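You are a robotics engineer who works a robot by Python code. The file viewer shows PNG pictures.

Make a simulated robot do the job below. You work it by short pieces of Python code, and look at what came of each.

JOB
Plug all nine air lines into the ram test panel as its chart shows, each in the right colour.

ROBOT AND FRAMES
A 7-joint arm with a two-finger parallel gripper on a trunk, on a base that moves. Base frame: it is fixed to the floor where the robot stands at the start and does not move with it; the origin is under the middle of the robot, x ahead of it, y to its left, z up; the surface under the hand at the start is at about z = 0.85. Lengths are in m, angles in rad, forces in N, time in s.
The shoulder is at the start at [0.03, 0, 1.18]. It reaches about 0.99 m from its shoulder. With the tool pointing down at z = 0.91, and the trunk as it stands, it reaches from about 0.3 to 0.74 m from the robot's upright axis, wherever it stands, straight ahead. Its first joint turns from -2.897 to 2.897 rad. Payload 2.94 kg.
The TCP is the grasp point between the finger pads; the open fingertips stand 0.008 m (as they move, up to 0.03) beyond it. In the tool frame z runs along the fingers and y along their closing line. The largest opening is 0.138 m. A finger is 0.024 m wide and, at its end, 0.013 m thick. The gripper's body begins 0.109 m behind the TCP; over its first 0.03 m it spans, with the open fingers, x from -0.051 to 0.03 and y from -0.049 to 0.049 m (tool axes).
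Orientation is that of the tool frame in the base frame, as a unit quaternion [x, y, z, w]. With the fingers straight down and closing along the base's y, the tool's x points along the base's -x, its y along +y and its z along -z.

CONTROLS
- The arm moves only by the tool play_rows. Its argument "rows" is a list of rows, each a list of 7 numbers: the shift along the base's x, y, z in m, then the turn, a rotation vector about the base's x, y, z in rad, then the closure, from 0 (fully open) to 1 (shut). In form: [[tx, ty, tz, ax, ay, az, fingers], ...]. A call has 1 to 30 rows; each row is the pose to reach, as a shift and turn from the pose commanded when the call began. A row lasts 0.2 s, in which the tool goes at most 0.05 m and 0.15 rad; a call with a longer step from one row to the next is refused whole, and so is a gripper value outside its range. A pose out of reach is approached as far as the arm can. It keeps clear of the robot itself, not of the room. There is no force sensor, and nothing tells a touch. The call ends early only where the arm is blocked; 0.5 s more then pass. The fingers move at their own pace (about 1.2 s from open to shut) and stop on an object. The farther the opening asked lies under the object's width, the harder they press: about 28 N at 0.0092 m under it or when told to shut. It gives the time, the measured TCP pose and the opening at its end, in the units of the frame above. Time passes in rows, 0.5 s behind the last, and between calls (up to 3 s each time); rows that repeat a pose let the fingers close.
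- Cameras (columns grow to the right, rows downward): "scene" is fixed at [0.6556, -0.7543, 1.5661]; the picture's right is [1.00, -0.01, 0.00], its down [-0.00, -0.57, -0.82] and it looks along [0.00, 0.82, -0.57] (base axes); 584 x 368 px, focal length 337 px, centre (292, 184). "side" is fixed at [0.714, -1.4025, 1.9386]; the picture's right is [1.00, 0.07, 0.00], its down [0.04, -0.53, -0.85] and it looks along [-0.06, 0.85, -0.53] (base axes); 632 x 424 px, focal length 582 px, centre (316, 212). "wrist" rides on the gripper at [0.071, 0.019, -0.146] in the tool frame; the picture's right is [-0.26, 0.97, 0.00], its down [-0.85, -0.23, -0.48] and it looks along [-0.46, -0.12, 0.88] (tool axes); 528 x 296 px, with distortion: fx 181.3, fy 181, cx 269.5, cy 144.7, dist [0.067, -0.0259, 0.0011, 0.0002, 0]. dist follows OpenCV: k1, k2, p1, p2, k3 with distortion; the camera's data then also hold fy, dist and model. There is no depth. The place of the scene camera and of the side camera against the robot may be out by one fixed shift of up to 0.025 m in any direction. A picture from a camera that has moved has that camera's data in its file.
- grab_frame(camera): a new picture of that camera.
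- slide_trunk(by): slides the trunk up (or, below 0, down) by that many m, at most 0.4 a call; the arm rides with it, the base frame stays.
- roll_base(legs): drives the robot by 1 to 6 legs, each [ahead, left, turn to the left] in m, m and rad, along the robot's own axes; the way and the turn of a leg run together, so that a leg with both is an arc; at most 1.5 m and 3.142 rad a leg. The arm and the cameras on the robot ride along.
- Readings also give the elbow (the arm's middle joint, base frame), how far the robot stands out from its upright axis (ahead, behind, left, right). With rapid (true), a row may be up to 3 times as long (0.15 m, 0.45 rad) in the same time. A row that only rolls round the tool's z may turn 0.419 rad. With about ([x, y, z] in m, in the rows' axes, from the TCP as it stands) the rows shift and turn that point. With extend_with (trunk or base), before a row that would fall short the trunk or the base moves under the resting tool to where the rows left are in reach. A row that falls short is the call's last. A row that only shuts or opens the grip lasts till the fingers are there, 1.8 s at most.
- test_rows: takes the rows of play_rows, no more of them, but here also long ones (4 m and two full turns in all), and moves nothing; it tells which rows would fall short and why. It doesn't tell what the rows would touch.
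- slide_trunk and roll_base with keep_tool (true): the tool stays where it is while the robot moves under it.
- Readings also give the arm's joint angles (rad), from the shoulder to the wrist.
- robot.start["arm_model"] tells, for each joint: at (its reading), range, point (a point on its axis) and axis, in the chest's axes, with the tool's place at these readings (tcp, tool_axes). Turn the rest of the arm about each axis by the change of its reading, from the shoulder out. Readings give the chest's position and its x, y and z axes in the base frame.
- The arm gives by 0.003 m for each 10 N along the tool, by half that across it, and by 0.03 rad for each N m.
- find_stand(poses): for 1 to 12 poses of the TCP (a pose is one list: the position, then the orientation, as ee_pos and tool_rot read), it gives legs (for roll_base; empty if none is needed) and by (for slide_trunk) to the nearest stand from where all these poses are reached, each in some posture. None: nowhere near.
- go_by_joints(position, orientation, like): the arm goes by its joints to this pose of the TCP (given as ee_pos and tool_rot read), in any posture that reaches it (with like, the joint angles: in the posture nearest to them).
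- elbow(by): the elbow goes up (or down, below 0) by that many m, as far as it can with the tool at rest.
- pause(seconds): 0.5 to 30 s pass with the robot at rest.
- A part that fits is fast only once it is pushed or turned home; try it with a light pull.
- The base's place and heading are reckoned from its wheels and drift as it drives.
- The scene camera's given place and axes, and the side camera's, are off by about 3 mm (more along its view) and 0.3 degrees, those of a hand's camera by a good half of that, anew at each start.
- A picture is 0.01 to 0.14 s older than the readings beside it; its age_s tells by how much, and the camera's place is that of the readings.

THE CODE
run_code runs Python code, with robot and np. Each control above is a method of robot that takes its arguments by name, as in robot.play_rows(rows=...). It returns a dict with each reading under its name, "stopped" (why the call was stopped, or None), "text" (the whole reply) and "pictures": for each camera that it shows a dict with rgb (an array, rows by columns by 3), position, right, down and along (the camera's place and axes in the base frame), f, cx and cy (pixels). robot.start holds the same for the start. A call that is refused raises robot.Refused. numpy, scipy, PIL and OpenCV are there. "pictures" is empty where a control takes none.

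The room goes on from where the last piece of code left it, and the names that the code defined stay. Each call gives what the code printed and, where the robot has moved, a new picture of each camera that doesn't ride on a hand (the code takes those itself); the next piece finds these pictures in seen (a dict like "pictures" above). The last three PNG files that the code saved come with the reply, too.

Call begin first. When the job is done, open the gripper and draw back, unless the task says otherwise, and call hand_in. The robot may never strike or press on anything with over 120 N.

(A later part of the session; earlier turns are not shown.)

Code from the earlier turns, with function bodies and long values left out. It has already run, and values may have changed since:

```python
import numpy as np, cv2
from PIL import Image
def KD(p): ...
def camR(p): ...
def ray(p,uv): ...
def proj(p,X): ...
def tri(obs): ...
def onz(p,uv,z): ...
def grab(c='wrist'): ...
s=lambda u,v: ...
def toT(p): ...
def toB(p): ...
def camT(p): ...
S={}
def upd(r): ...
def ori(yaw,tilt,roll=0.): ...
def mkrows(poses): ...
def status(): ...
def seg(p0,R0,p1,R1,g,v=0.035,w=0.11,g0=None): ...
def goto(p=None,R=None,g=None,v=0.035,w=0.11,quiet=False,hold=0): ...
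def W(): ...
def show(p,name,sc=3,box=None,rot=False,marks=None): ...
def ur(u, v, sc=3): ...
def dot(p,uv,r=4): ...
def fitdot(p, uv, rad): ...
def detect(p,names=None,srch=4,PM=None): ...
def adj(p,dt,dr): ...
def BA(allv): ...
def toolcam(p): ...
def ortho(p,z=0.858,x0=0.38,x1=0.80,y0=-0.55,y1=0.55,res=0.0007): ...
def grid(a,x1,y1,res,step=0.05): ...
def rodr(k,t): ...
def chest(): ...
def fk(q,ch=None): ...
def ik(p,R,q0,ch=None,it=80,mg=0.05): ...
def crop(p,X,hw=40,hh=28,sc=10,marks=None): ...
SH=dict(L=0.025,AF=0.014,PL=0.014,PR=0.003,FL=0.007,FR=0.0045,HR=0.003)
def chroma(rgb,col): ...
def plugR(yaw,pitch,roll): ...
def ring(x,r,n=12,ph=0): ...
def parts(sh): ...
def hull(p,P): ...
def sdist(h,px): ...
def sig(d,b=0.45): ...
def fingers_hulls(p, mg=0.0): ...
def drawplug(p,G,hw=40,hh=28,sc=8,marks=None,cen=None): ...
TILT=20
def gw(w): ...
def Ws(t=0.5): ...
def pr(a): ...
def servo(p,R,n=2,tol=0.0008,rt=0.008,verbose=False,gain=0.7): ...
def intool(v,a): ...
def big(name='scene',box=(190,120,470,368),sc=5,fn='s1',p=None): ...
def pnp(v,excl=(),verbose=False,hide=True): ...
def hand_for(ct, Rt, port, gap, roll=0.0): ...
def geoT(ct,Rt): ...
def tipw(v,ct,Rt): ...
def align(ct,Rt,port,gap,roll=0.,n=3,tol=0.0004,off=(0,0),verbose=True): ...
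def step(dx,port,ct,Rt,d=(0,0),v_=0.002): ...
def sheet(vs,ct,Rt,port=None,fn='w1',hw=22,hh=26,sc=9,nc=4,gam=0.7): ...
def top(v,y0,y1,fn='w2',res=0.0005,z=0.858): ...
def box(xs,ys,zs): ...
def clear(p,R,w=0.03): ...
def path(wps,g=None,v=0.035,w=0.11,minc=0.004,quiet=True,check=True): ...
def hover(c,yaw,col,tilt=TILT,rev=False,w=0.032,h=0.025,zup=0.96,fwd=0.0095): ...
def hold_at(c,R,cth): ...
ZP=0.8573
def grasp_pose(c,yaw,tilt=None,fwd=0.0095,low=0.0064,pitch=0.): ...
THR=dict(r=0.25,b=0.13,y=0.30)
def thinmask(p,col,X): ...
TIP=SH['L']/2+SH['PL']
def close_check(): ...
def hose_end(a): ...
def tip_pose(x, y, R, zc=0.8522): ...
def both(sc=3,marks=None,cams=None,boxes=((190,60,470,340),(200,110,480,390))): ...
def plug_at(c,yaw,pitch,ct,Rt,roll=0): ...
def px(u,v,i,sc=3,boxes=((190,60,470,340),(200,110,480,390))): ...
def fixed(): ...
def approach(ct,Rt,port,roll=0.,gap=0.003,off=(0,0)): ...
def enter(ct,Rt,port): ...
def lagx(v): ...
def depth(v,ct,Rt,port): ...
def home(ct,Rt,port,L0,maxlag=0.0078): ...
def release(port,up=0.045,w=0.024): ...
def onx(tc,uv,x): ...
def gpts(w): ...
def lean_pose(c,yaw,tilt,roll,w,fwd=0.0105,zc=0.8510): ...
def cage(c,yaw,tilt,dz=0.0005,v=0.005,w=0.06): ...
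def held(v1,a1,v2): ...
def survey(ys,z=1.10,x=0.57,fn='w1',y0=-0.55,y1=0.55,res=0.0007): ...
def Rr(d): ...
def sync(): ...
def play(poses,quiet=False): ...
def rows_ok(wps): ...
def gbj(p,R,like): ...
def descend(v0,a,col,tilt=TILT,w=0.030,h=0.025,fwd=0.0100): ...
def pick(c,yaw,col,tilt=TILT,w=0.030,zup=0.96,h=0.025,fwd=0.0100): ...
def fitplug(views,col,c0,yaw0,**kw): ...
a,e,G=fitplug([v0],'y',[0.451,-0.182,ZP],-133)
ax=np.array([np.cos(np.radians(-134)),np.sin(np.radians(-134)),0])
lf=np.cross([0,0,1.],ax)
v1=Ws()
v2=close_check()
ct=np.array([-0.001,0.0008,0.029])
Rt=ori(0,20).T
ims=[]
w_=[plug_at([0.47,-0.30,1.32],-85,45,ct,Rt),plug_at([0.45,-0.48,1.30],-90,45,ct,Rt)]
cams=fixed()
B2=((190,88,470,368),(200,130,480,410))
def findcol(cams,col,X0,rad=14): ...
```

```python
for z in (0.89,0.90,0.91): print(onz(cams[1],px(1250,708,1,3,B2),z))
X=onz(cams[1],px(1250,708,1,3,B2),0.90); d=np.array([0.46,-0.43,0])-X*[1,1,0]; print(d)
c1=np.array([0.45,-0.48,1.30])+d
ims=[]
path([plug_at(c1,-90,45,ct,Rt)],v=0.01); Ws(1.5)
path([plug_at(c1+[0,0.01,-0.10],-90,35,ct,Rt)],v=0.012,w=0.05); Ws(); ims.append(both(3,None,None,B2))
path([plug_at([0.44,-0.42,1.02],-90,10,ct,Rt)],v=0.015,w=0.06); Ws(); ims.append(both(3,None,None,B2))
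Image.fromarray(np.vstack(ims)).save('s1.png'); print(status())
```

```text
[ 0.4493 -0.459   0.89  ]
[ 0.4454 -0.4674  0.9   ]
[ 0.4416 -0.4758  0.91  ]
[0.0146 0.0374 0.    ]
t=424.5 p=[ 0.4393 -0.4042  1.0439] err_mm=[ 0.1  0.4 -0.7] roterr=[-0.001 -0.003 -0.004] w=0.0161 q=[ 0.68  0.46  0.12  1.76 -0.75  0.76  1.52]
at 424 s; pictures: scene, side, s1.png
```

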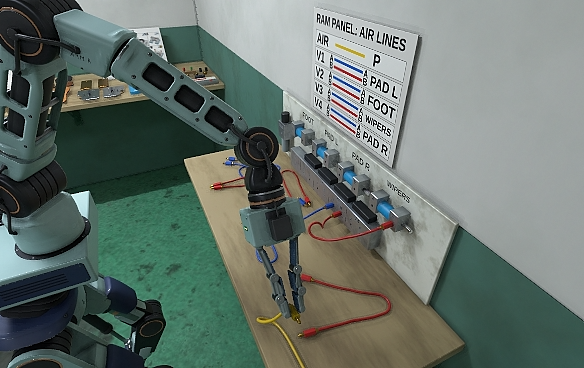

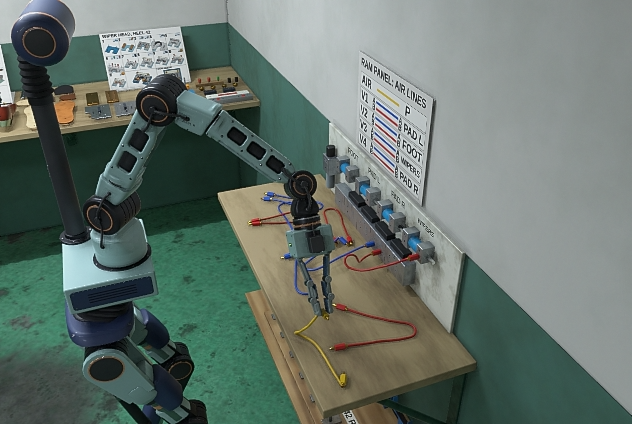

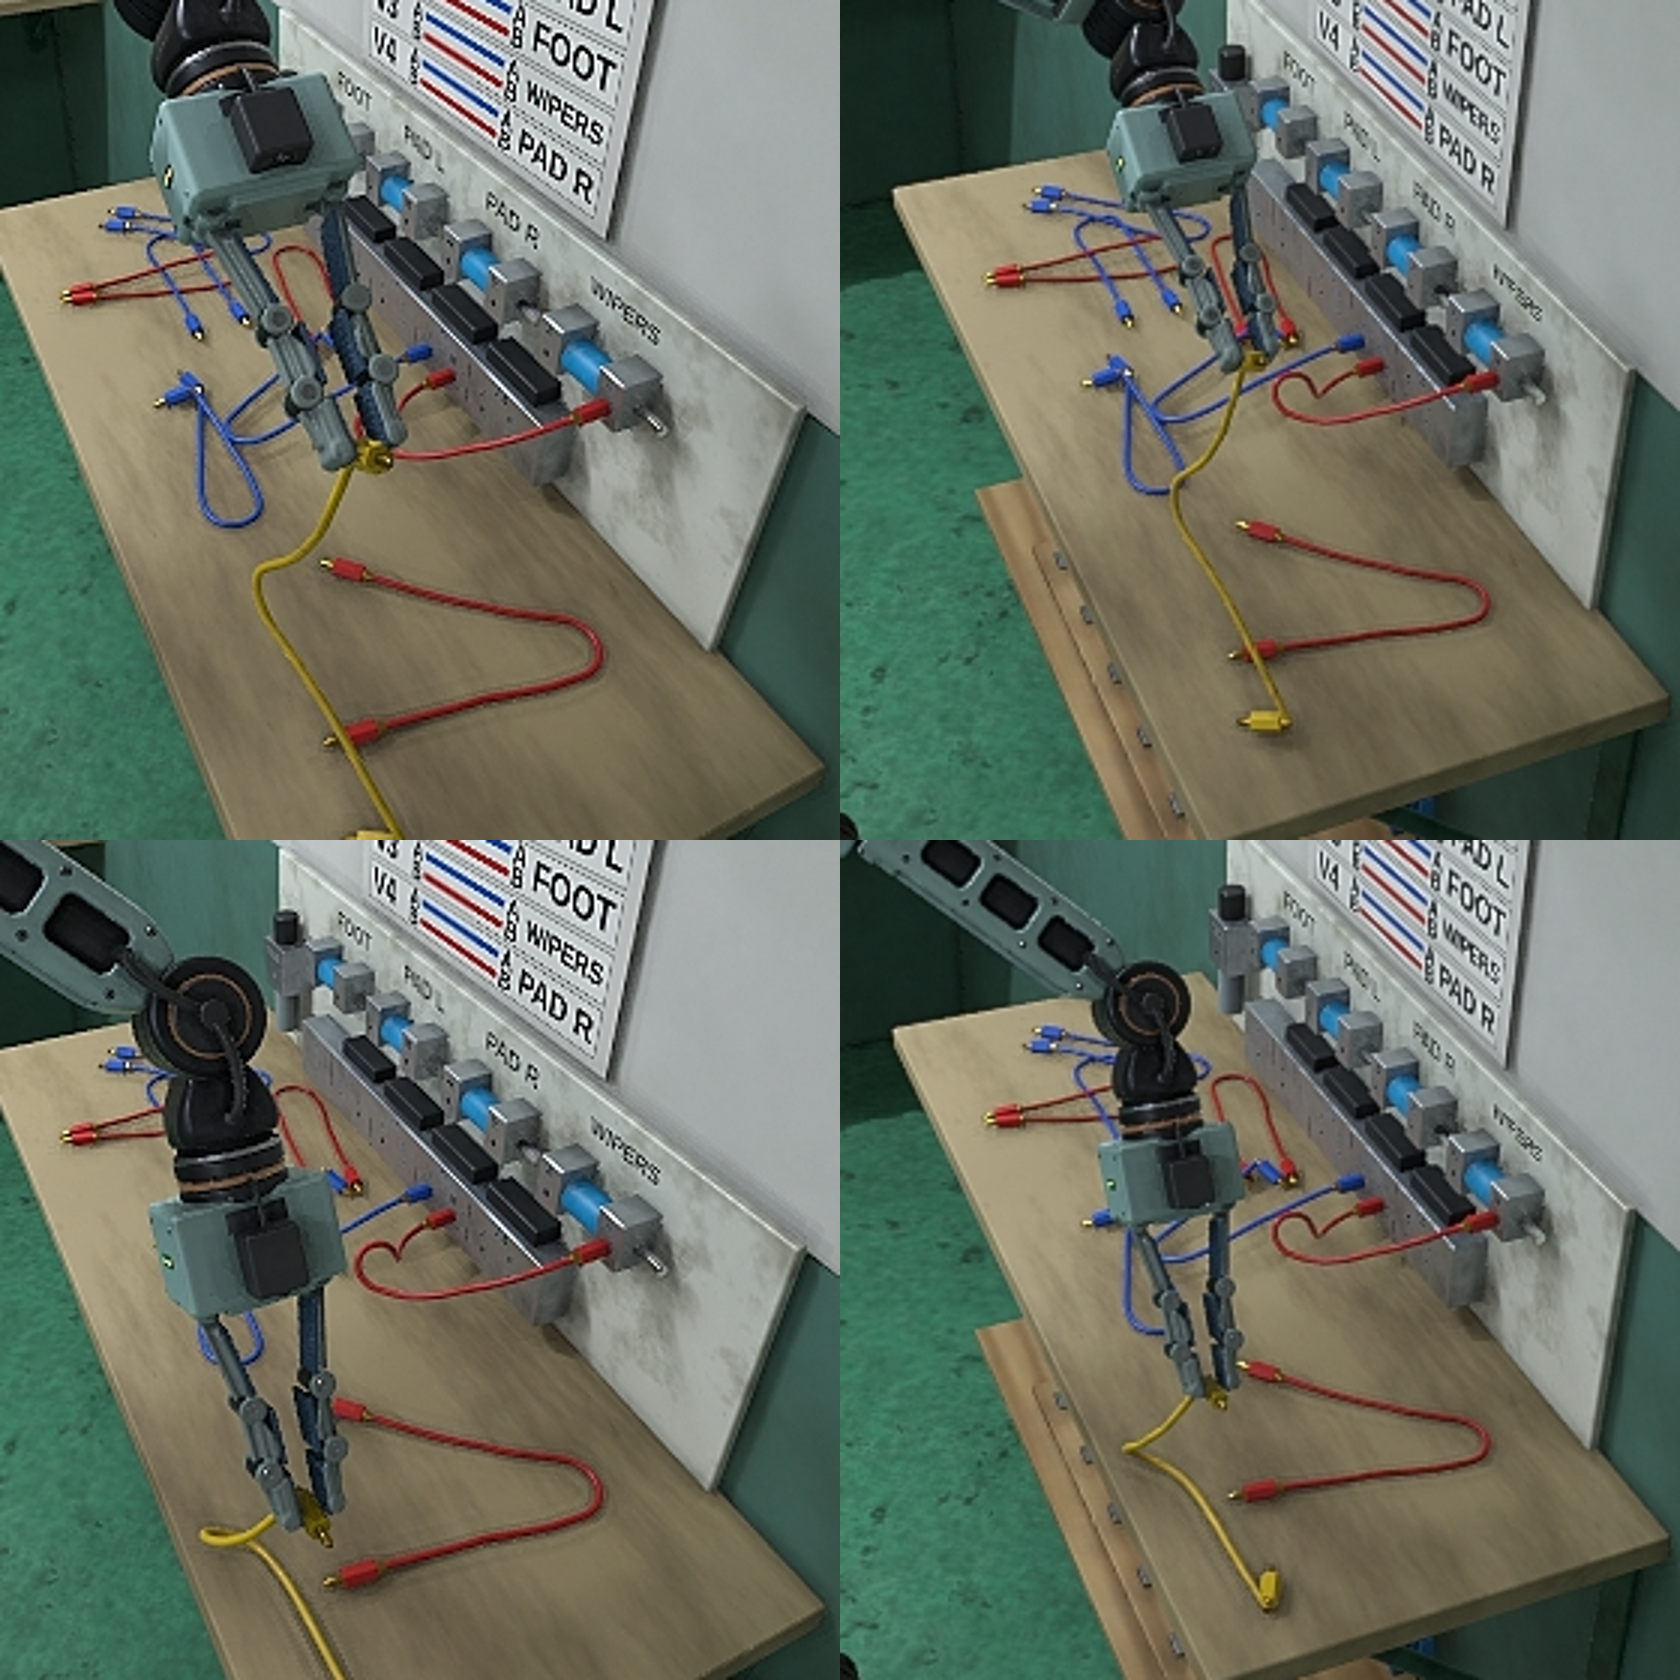

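```python
path([plug_at([0.43,-0.37,0.93],-90,5,ct,Rt)],v=0.012,w=0.06)
p,R=grasp_pose([0.428,-0.355,ZP+0.002],-90,20); path([(p,R)],v=0.01); Ws(); ims=[both(3,None,None,B2)]
goto(g=gw(0.026),hold=1,quiet=True)
path([(S['cp']+[0,0,0.05],None),([0.47,-0.33,1.05],ori(0,0))],v=0.02,w=0.13); goto(g=0,quiet=True); v=Ws(); ims.append(both(3,None,None,B2))
Image.fromarray(np.vstack(ims)).save('s1.png')
path([([0.50,-0.03,1.02],ori(0,0))]); v2=Ws()
Image.fromarray(np.hstack([grid(ortho(v2,0.858,0.36,0.70,-0.2,0.15,0.0005),0.70,0.15,0.0005),grid(ortho(v,0.858,0.36,0.70,-0.56,-0.2,0.0005),0.70,-0.2,0.0005)])).save('w1.png')
```

```text
at 438 s; pictures: scene, side, s1.png, w1.png
```

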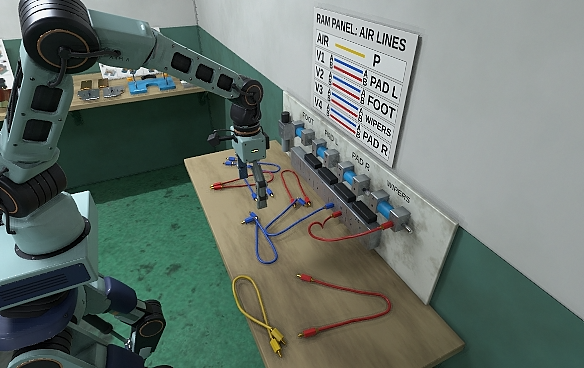

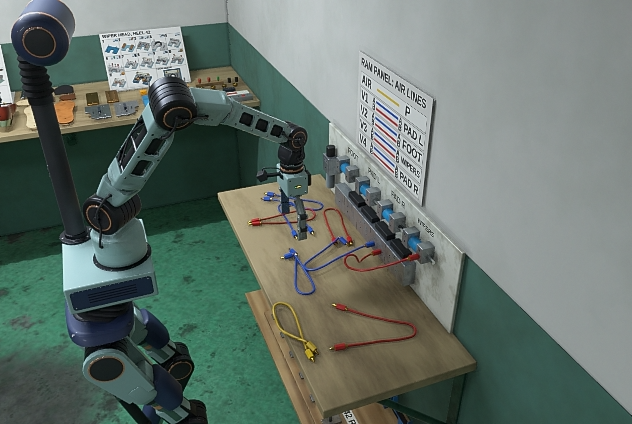

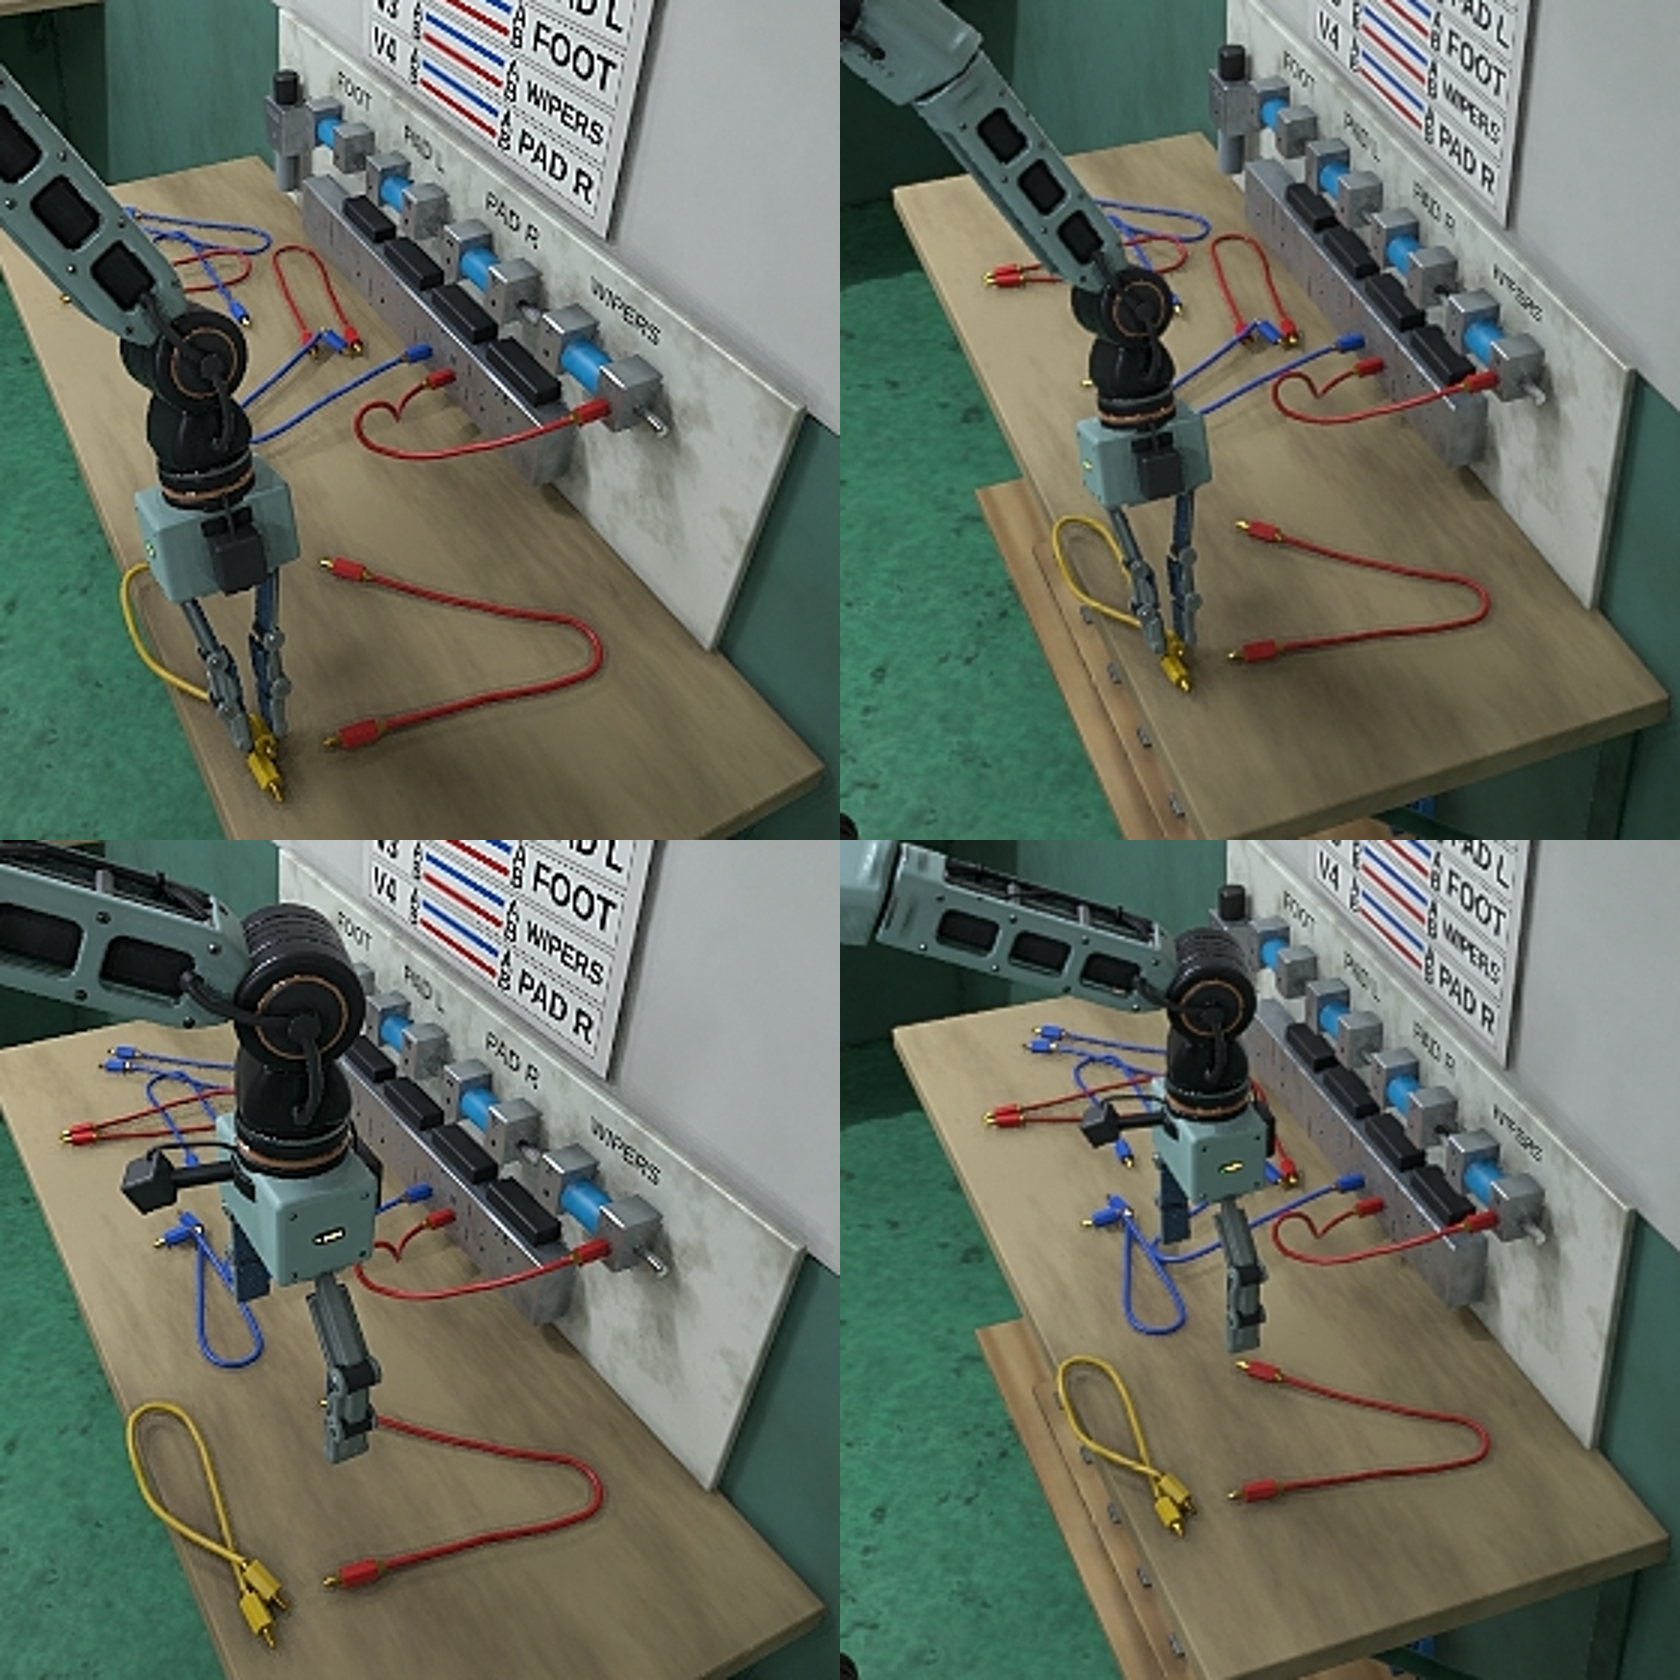

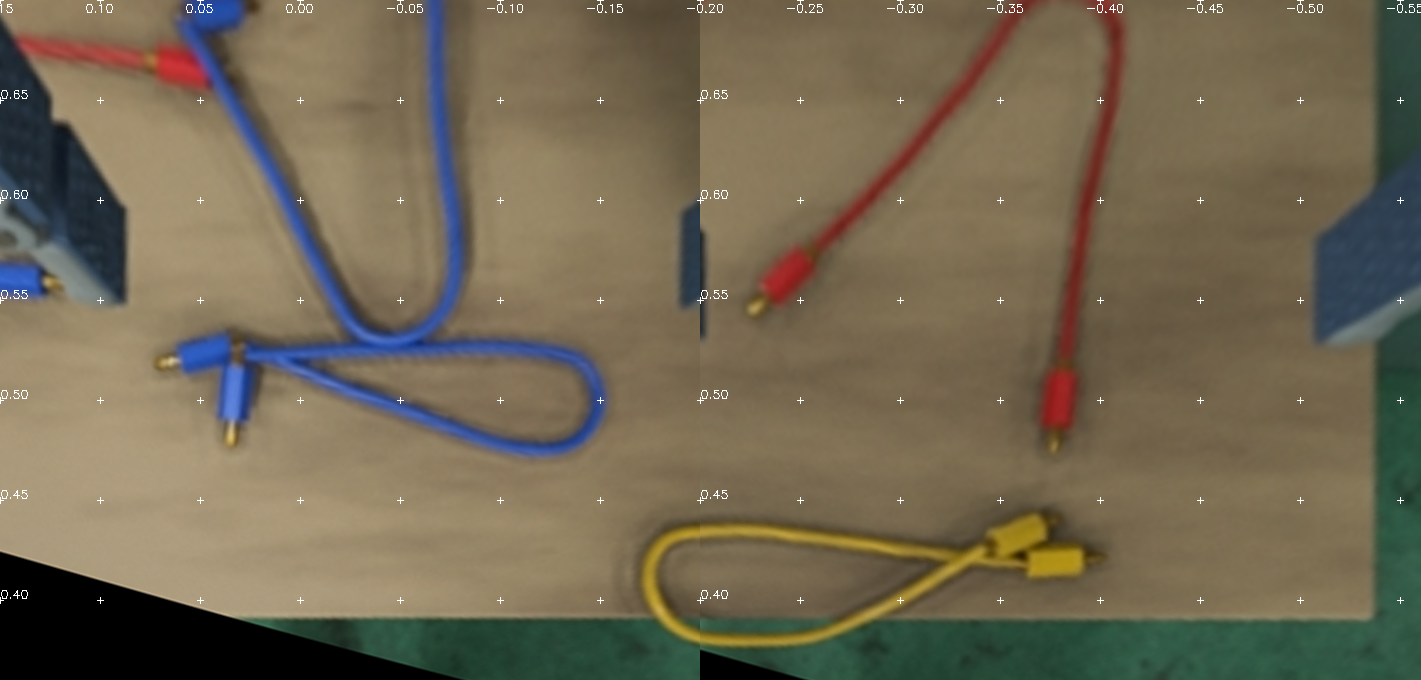

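```python
vb=v2
aY,e,G=fitplug([vb],'b',[0.503,0.033,ZP],178,iters=(0.8,0.5,0.5)); print(pr(aY),e)
aX,e,G=fitplug([vb],'b',[0.524,0.048,ZP],105,iters=(0.8,0.5,0.5)); print(pr(aX),e)
c=aY[:3].copy(); yaw=178
p,R=grasp_pose(c,yaw-180,20,fwd=0.0075); goto(g=gw(0.024),quiet=True)
path([(p+[0,0,0.05],R),(p+[0,0,0.02],R)],v=0.02); v0=servo(p+[0,0,0.02],R,n=1)
aY,e,G=fitplug([v0],'b',c,178,iters=(0.8,0.5,0.5)); print(pr(aY),e)
Image.fromarray(drawplug(v0,G,45,40,10)).save('w1.png')
```

```text
c=[0.5054 0.0328 0.8573] ypr=[177.2  -0.   -0.1] 0.3270259505281952
c=[0.523  0.0463 0.8573] ypr=[95.6  0.  -0.1] 0.26114588563927976
c=[0.5072 0.0334 0.8573] ypr=[173.5  -0.    0. ] 0.06979103929046555
at 443 s; pictures: scene, side, w1.png
```

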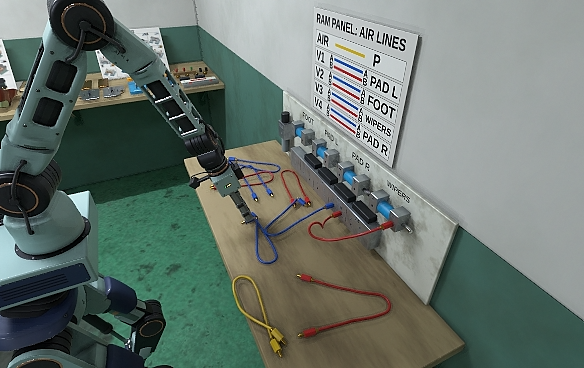

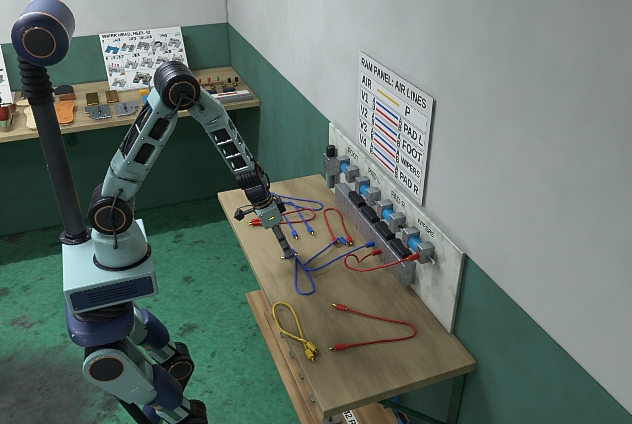

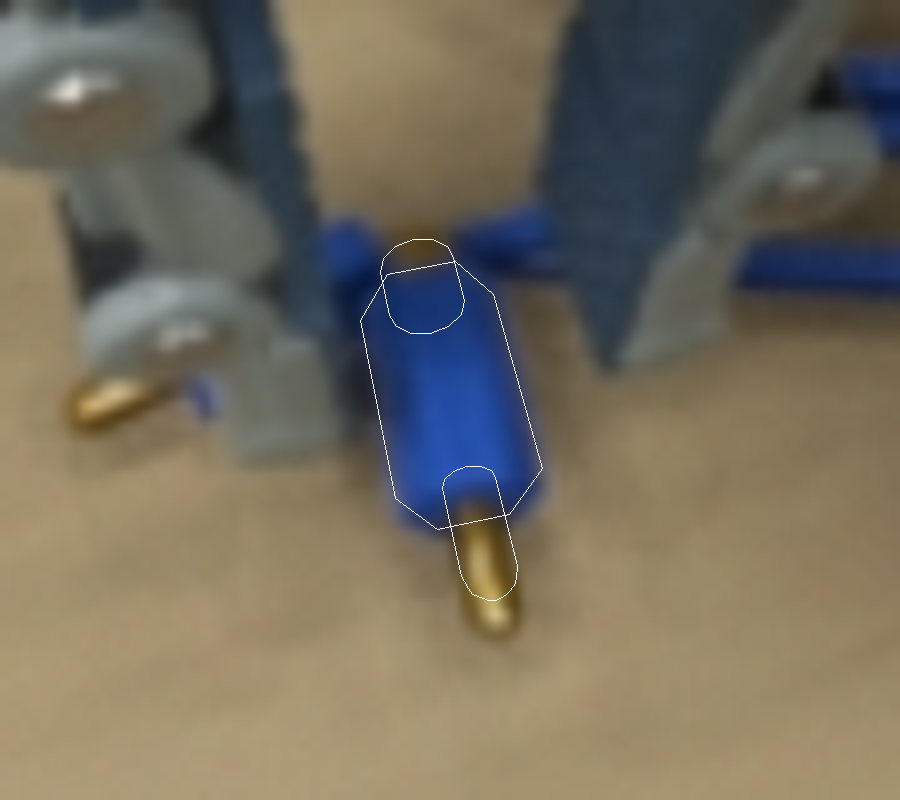

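```python
import inspect
status()
v=Ws(); show(v,'w1',rot=True)
both(3)
```

```text
at 444 s; pictures: scene, side, w1.png
```

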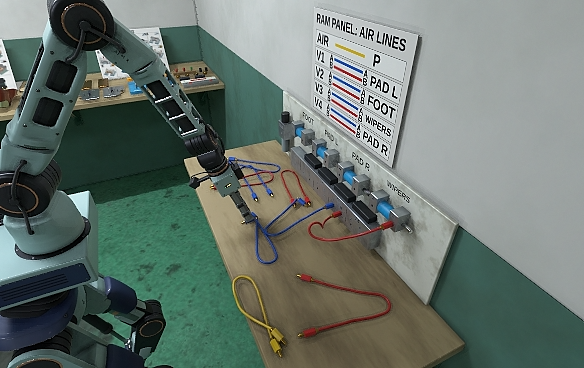

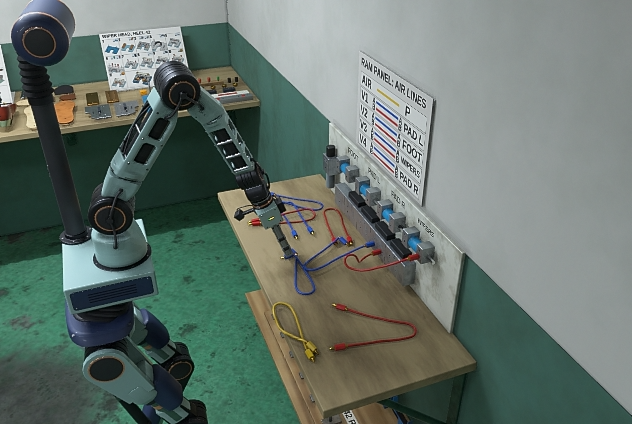

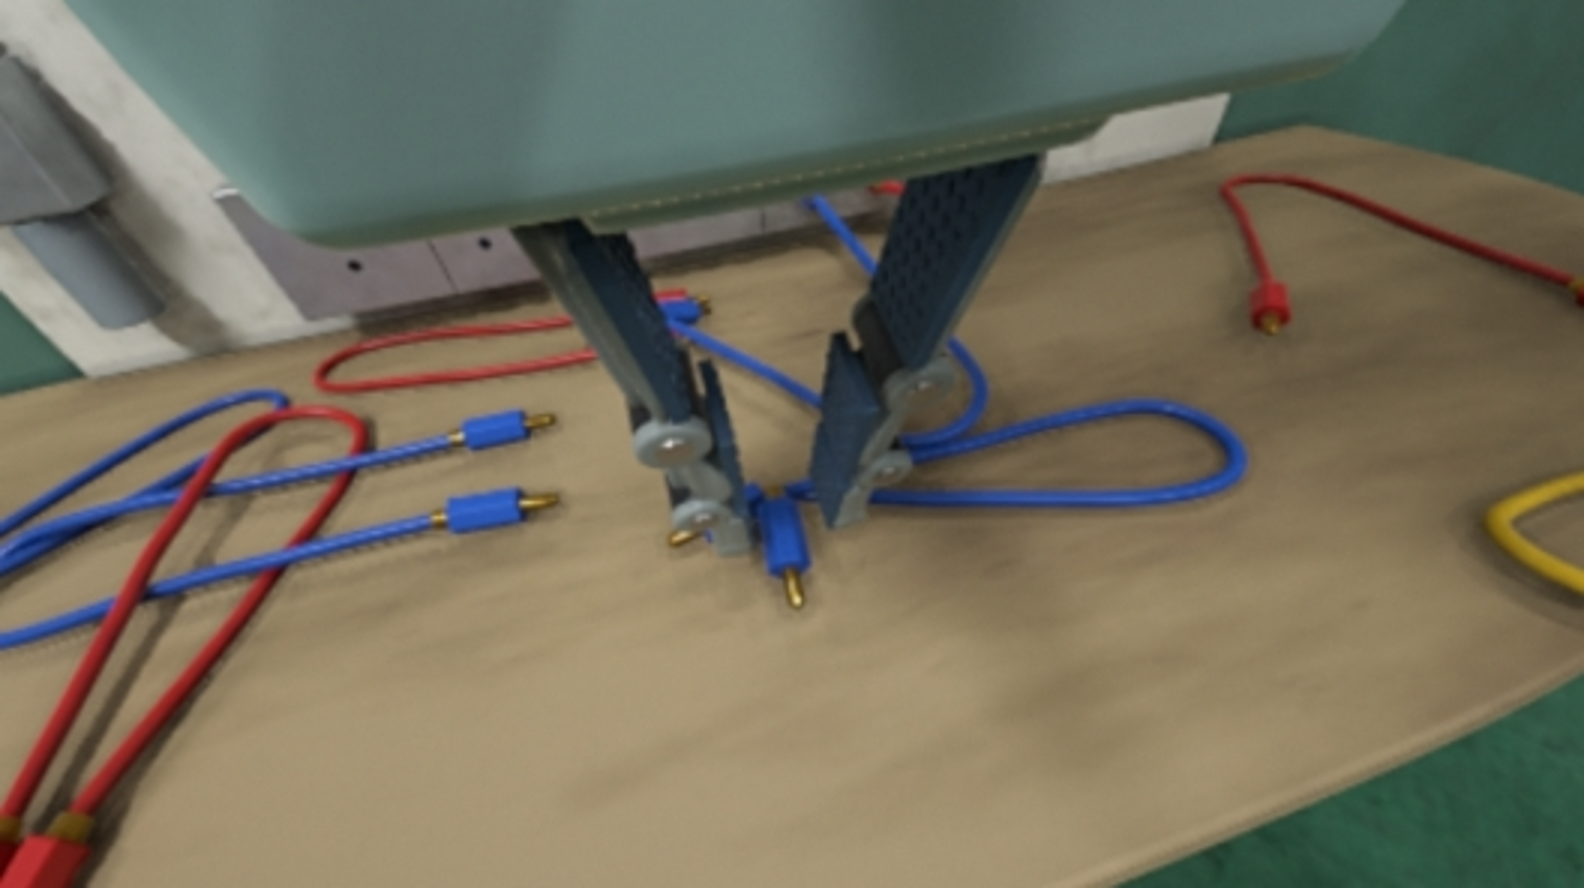

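```python
print(status()); print(p,R,c)
```

```text
t=443.5 p=[0.4932 0.0324 0.9024] err_mm=[ 3.   0.5 -0.2] roterr=[-0.002 -0.002 -0.006] w=0.0247 q=[ 0.17  0.49  0.3   2.24 -1.18  0.2   1.25]
[0.4914 0.0333 0.8832] [[-0.9391  0.0349  0.3418]
 [ 0.0328  0.9994 -0.0119]
 [-0.342  -0.     -0.9397]] [0.5054 0.0328 0.8573]
at 444 s; pictures: none, as the robot has not moved
```

```python
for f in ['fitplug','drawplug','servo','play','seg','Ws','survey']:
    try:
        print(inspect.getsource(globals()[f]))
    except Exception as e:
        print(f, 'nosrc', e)
a,e,G=fitplug([v],'blue',[0.504,0.033,ZP],177,sd=(.01,.01,.002,.3,.1,.02),iters=(2.5,1.5,0.8,0.5)); print(pr(a),e)
Image.fromarray(drawplug(v,G,60,45,10)).save('w1.png')
```

```text
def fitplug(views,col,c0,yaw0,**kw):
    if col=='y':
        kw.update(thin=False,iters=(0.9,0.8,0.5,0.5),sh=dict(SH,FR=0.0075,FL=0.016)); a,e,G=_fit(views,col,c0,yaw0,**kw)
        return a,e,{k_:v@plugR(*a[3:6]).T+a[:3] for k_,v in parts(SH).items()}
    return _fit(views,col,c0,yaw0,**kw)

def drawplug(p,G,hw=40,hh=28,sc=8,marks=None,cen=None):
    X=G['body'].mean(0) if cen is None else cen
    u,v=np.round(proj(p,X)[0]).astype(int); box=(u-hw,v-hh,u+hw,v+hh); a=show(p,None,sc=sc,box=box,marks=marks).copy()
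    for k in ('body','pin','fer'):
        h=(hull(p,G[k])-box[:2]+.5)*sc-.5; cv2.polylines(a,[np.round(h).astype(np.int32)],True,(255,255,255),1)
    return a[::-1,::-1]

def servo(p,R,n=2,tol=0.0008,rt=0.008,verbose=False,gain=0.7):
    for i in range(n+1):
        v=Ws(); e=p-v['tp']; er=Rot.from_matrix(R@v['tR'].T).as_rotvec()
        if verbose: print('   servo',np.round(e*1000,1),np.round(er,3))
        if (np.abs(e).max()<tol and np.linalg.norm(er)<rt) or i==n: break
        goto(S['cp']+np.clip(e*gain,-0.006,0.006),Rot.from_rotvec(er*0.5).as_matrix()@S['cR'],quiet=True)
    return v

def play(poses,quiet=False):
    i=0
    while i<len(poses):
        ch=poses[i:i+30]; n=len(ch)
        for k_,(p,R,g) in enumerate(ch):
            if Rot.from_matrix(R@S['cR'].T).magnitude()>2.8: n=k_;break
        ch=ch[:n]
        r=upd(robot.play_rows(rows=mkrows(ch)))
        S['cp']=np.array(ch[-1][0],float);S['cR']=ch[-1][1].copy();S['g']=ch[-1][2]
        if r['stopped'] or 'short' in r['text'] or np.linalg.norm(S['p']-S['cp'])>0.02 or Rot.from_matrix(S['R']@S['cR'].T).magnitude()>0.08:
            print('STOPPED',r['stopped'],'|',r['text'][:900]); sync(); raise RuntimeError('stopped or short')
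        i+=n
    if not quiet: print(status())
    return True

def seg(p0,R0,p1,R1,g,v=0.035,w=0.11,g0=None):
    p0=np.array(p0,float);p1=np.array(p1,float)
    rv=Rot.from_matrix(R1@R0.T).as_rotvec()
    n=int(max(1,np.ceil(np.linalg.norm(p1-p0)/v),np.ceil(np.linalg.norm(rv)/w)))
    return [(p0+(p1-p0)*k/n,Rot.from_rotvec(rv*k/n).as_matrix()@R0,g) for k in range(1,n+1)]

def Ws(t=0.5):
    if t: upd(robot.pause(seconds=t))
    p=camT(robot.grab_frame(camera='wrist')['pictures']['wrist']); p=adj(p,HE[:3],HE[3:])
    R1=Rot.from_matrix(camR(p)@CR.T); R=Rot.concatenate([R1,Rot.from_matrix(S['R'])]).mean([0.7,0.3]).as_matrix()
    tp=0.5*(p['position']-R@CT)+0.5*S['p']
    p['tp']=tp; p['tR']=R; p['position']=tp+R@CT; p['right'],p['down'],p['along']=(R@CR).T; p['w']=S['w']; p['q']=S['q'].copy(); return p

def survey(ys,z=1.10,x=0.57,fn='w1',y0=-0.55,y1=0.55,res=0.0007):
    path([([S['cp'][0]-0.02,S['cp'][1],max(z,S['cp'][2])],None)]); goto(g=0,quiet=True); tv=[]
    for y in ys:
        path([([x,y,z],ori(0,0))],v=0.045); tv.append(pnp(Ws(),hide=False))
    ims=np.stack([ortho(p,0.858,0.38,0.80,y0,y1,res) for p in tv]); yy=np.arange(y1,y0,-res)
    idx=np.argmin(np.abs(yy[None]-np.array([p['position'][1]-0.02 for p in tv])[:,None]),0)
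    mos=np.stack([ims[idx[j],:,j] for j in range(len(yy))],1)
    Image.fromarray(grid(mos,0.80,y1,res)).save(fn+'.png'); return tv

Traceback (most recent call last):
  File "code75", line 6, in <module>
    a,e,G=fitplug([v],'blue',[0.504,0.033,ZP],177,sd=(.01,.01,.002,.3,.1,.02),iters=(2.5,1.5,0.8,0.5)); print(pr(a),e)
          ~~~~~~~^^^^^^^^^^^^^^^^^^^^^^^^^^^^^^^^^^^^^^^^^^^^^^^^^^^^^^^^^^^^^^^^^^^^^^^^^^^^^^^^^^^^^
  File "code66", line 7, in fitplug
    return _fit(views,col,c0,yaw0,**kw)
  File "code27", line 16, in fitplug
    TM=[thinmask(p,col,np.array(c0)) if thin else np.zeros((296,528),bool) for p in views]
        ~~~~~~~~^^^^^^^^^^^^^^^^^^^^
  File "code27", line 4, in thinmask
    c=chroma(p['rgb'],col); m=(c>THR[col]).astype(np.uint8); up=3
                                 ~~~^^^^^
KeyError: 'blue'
at 444 s; pictures: none, as the robot has not moved
```

```python
print(THR, SH, TIP, TILT)
a,e,G=fitplug([v],'b',[0.504,0.033,ZP],177,sd=(.01,.01,.002,.3,.1,.02),iters=(2.5,1.5,0.8,0.5)); print(pr(a),e)
Image.fromarray(drawplug(v,G,60,45,10)).save('w1.png')
```

```text
{'r': 0.25, 'b': 0.13, 'y': 0.3} {'L': 0.0257, 'AF': 0.0138, 'PL': 0.014, 'PR': 0.0029, 'FL': 0.007, 'FR': 0.0045, 'HR': 0.003} 0.02685 20
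c=[0.5072 0.0334 0.8573] ypr=[173.6  -1.3   0. ] 0.07309546418003361
at 444 s; pictures: w1.png
```

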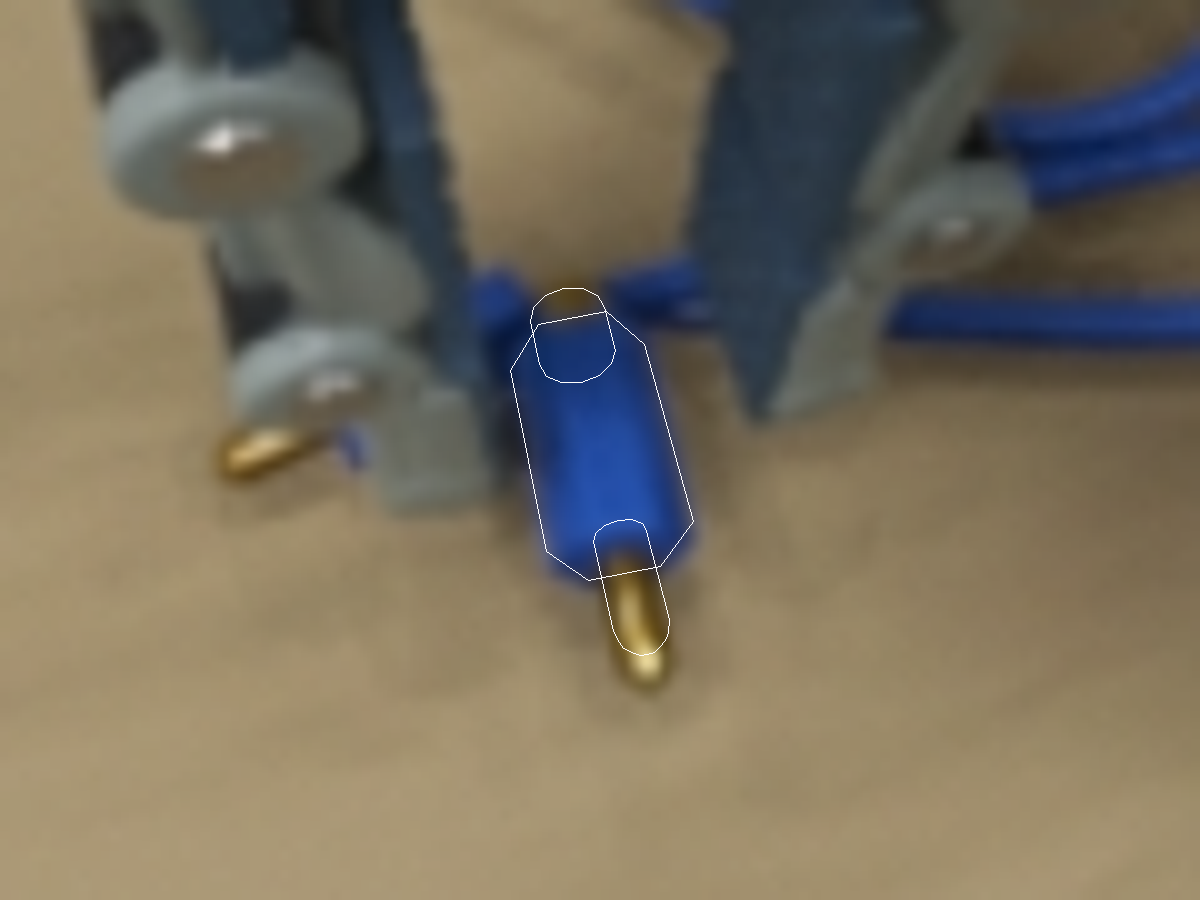

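```python
c=np.array([0.5042,0.0334,ZP]); p,R=grasp_pose(c,-4,20,fwd=0.0075); err=v['tp']-S['cp']
path([(p-err+[0,0,0.012],R),(p-err+[0,0,0.0006],R)],v=0.012,minc=0.001)
v1=servo(p,R,n=2); print(status())
im1=crop(v1,c,50,40,8)
v2=close_check(); im2=crop(v2,c,50,40,8)
Image.fromarray(np.hstack([im1,im2])).save('w1.png')
```

```text
t=446.7 p=[0.4894 0.0338 0.8835] err_mm=[ 0.3 -0.   1.3] roterr=[ 0.001 -0.002  0.003] w=0.0247 q=[ 0.    0.53  0.13  2.25 -1.38  0.12  1.52]
closed t=448.8 p=[0.4884 0.0341 0.8831] err_mm=[-0.7  0.2  0.9] roterr=[ 0.002 -0.002 -0.001] w=0.0153 q=[ 0.    0.52  0.13  2.25 -1.38  0.12  1.52]
at 449 s; pictures: scene, side, w1.png
```

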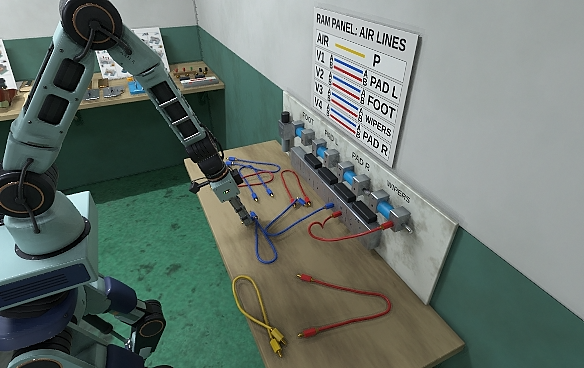

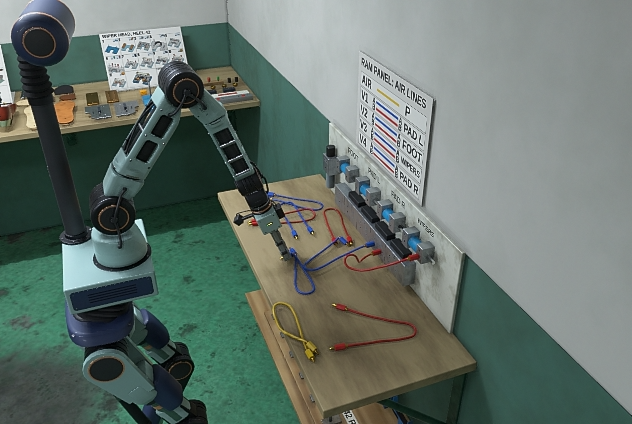

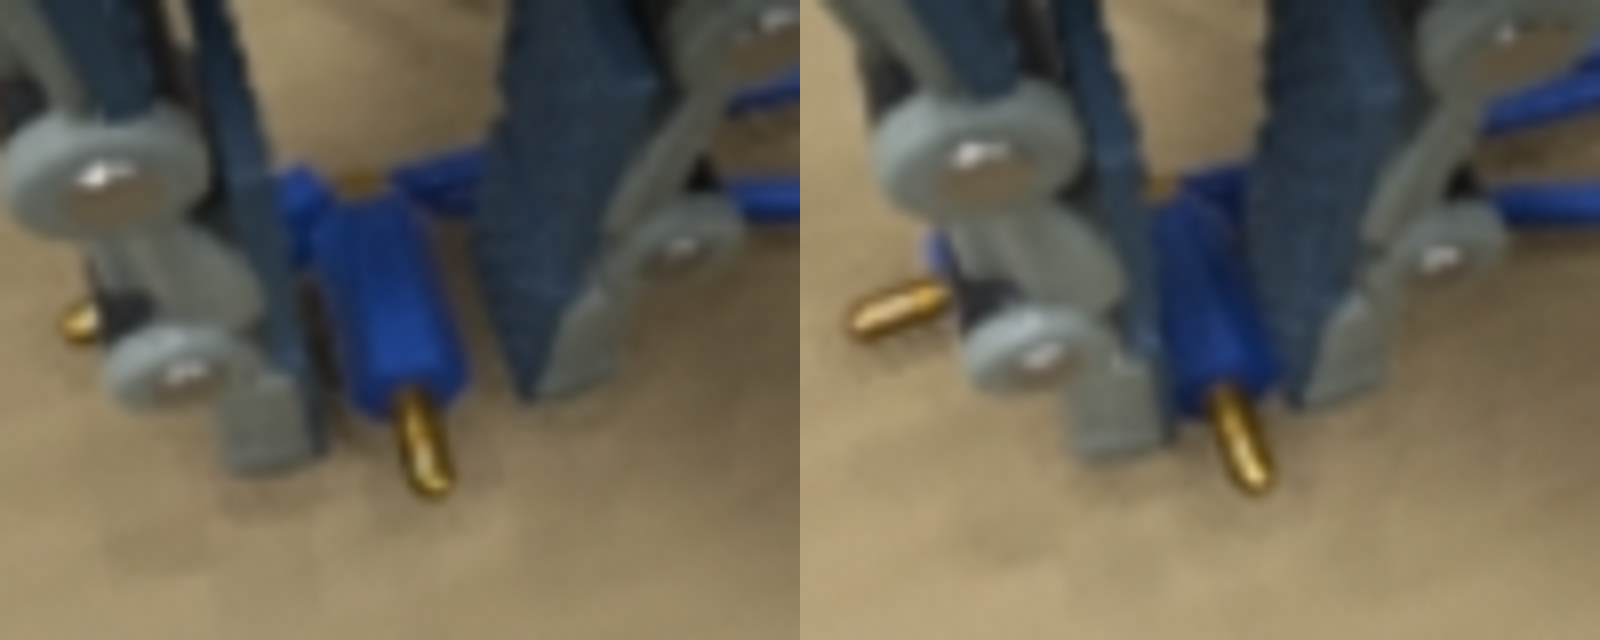

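```python
p0=S['cp'].copy()
path([(p0+[0,0,0.0018],None),(p0+[-0.058,-0.013,0.0018],None)],v=0.008,minc=0.001)
v=Ws(); print(status()); im1=show(v,None,sc=3,rot=True)
goto(g=gw(0.03),quiet=True); path([(S['cp']+[0,0,0.05],None)],v=0.015)
v=Ws(); im2=show(v,None,sc=3,rot=True); Image.fromarray(np.vstack([im1[200:800],im2[200:800]])).save('w1.png'); print(status())
```

```text
t=451.5 p=[0.4338 0.0219 0.8839] err_mm=[ 2.7  1.  -0.1] roterr=[ 0.002 -0.002 -0.003] w=0.0153 q=[ 0.17  0.46  0.28  2.43 -2.02  0.19  2.14]
t=453.8 p=[0.4327 0.0211 0.9333] err_mm=[ 1.6  0.2 -0.7] roterr=[ 0.002 -0.002 -0.003] w=0.0295 q=[ 0.16  0.3   0.27  2.43 -1.02  0.15  1.15]
at 454 s; pictures: scene, side, w1.png
```

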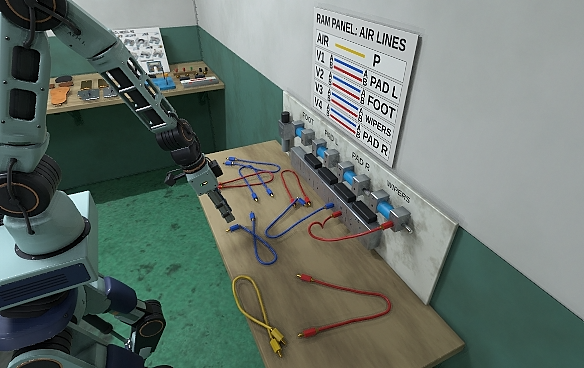

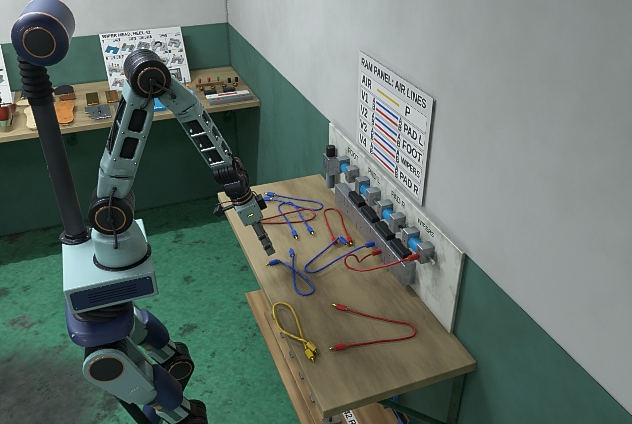

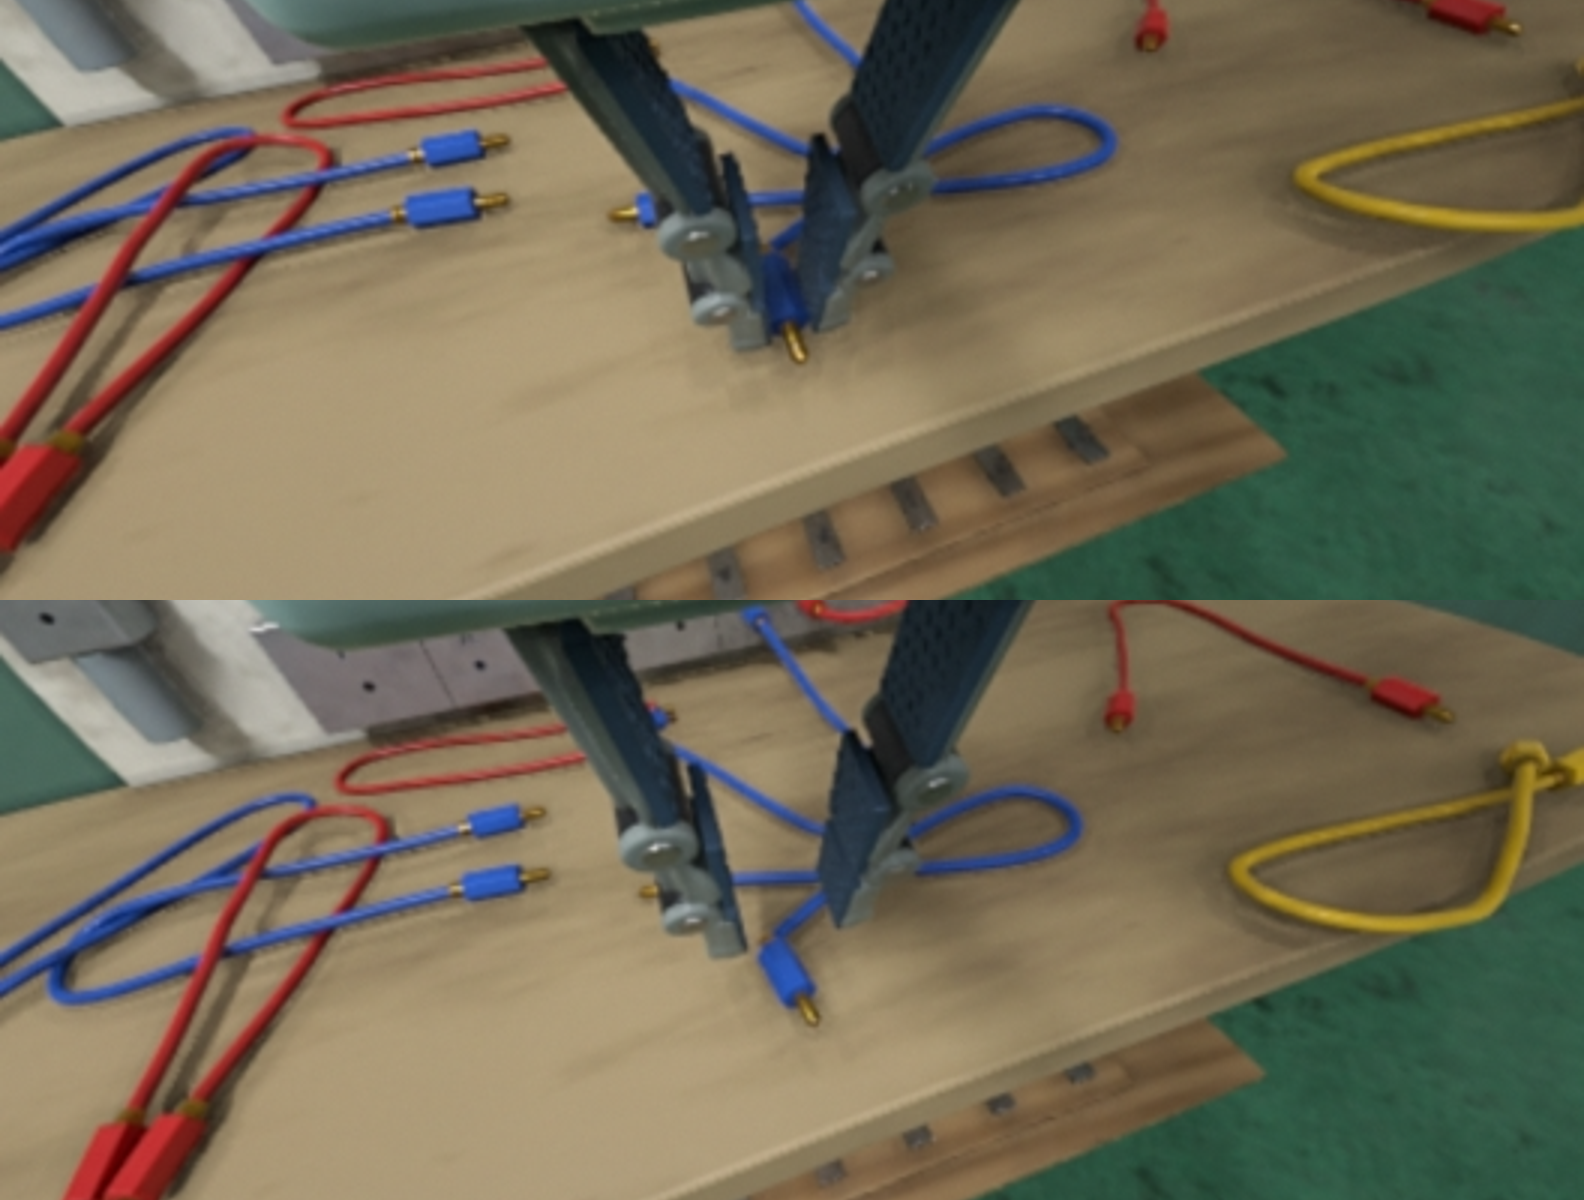

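```python
X=onz(v,ur(655,890-600+200),ZP); print(X)
p,R=grasp_pose([0.524,0.048,ZP],103,20)
print(rows_ok([(S['cp']+[0,0,0.03],S['cR']),([p[0],p[1],0.96],ori(50,20)),([p[0],p[1],0.96],R),(p,R)]))
v0,a,G=hover([0.524,0.048,ZP],103,'b',20,False,0.030)
Image.fromarray(drawplug(v0,G,60,45,8)).save('w1.png'); show(v0,'w2',rot=True,sc=2)
```

```text
[0.5221 0.0647 0.8573]
every row is in reach
clear at grasp (0.0334, 'kn')
c=[0.5168 0.0456 0.8573] ypr=[78.6 -0.  -0.1] 0.104 t=459.1 p=[0.5259 0.0354 0.9079] err_mm=[-0.8 -0.9 -0.3] roterr=[-0.001 -0.001 -0.003] w=0.0295 q=[ 0.87  1.18  1.21  1.7  -0.85  1.05 -1.27]
at 459 s; pictures: scene, side, w1.png, w2.png
```

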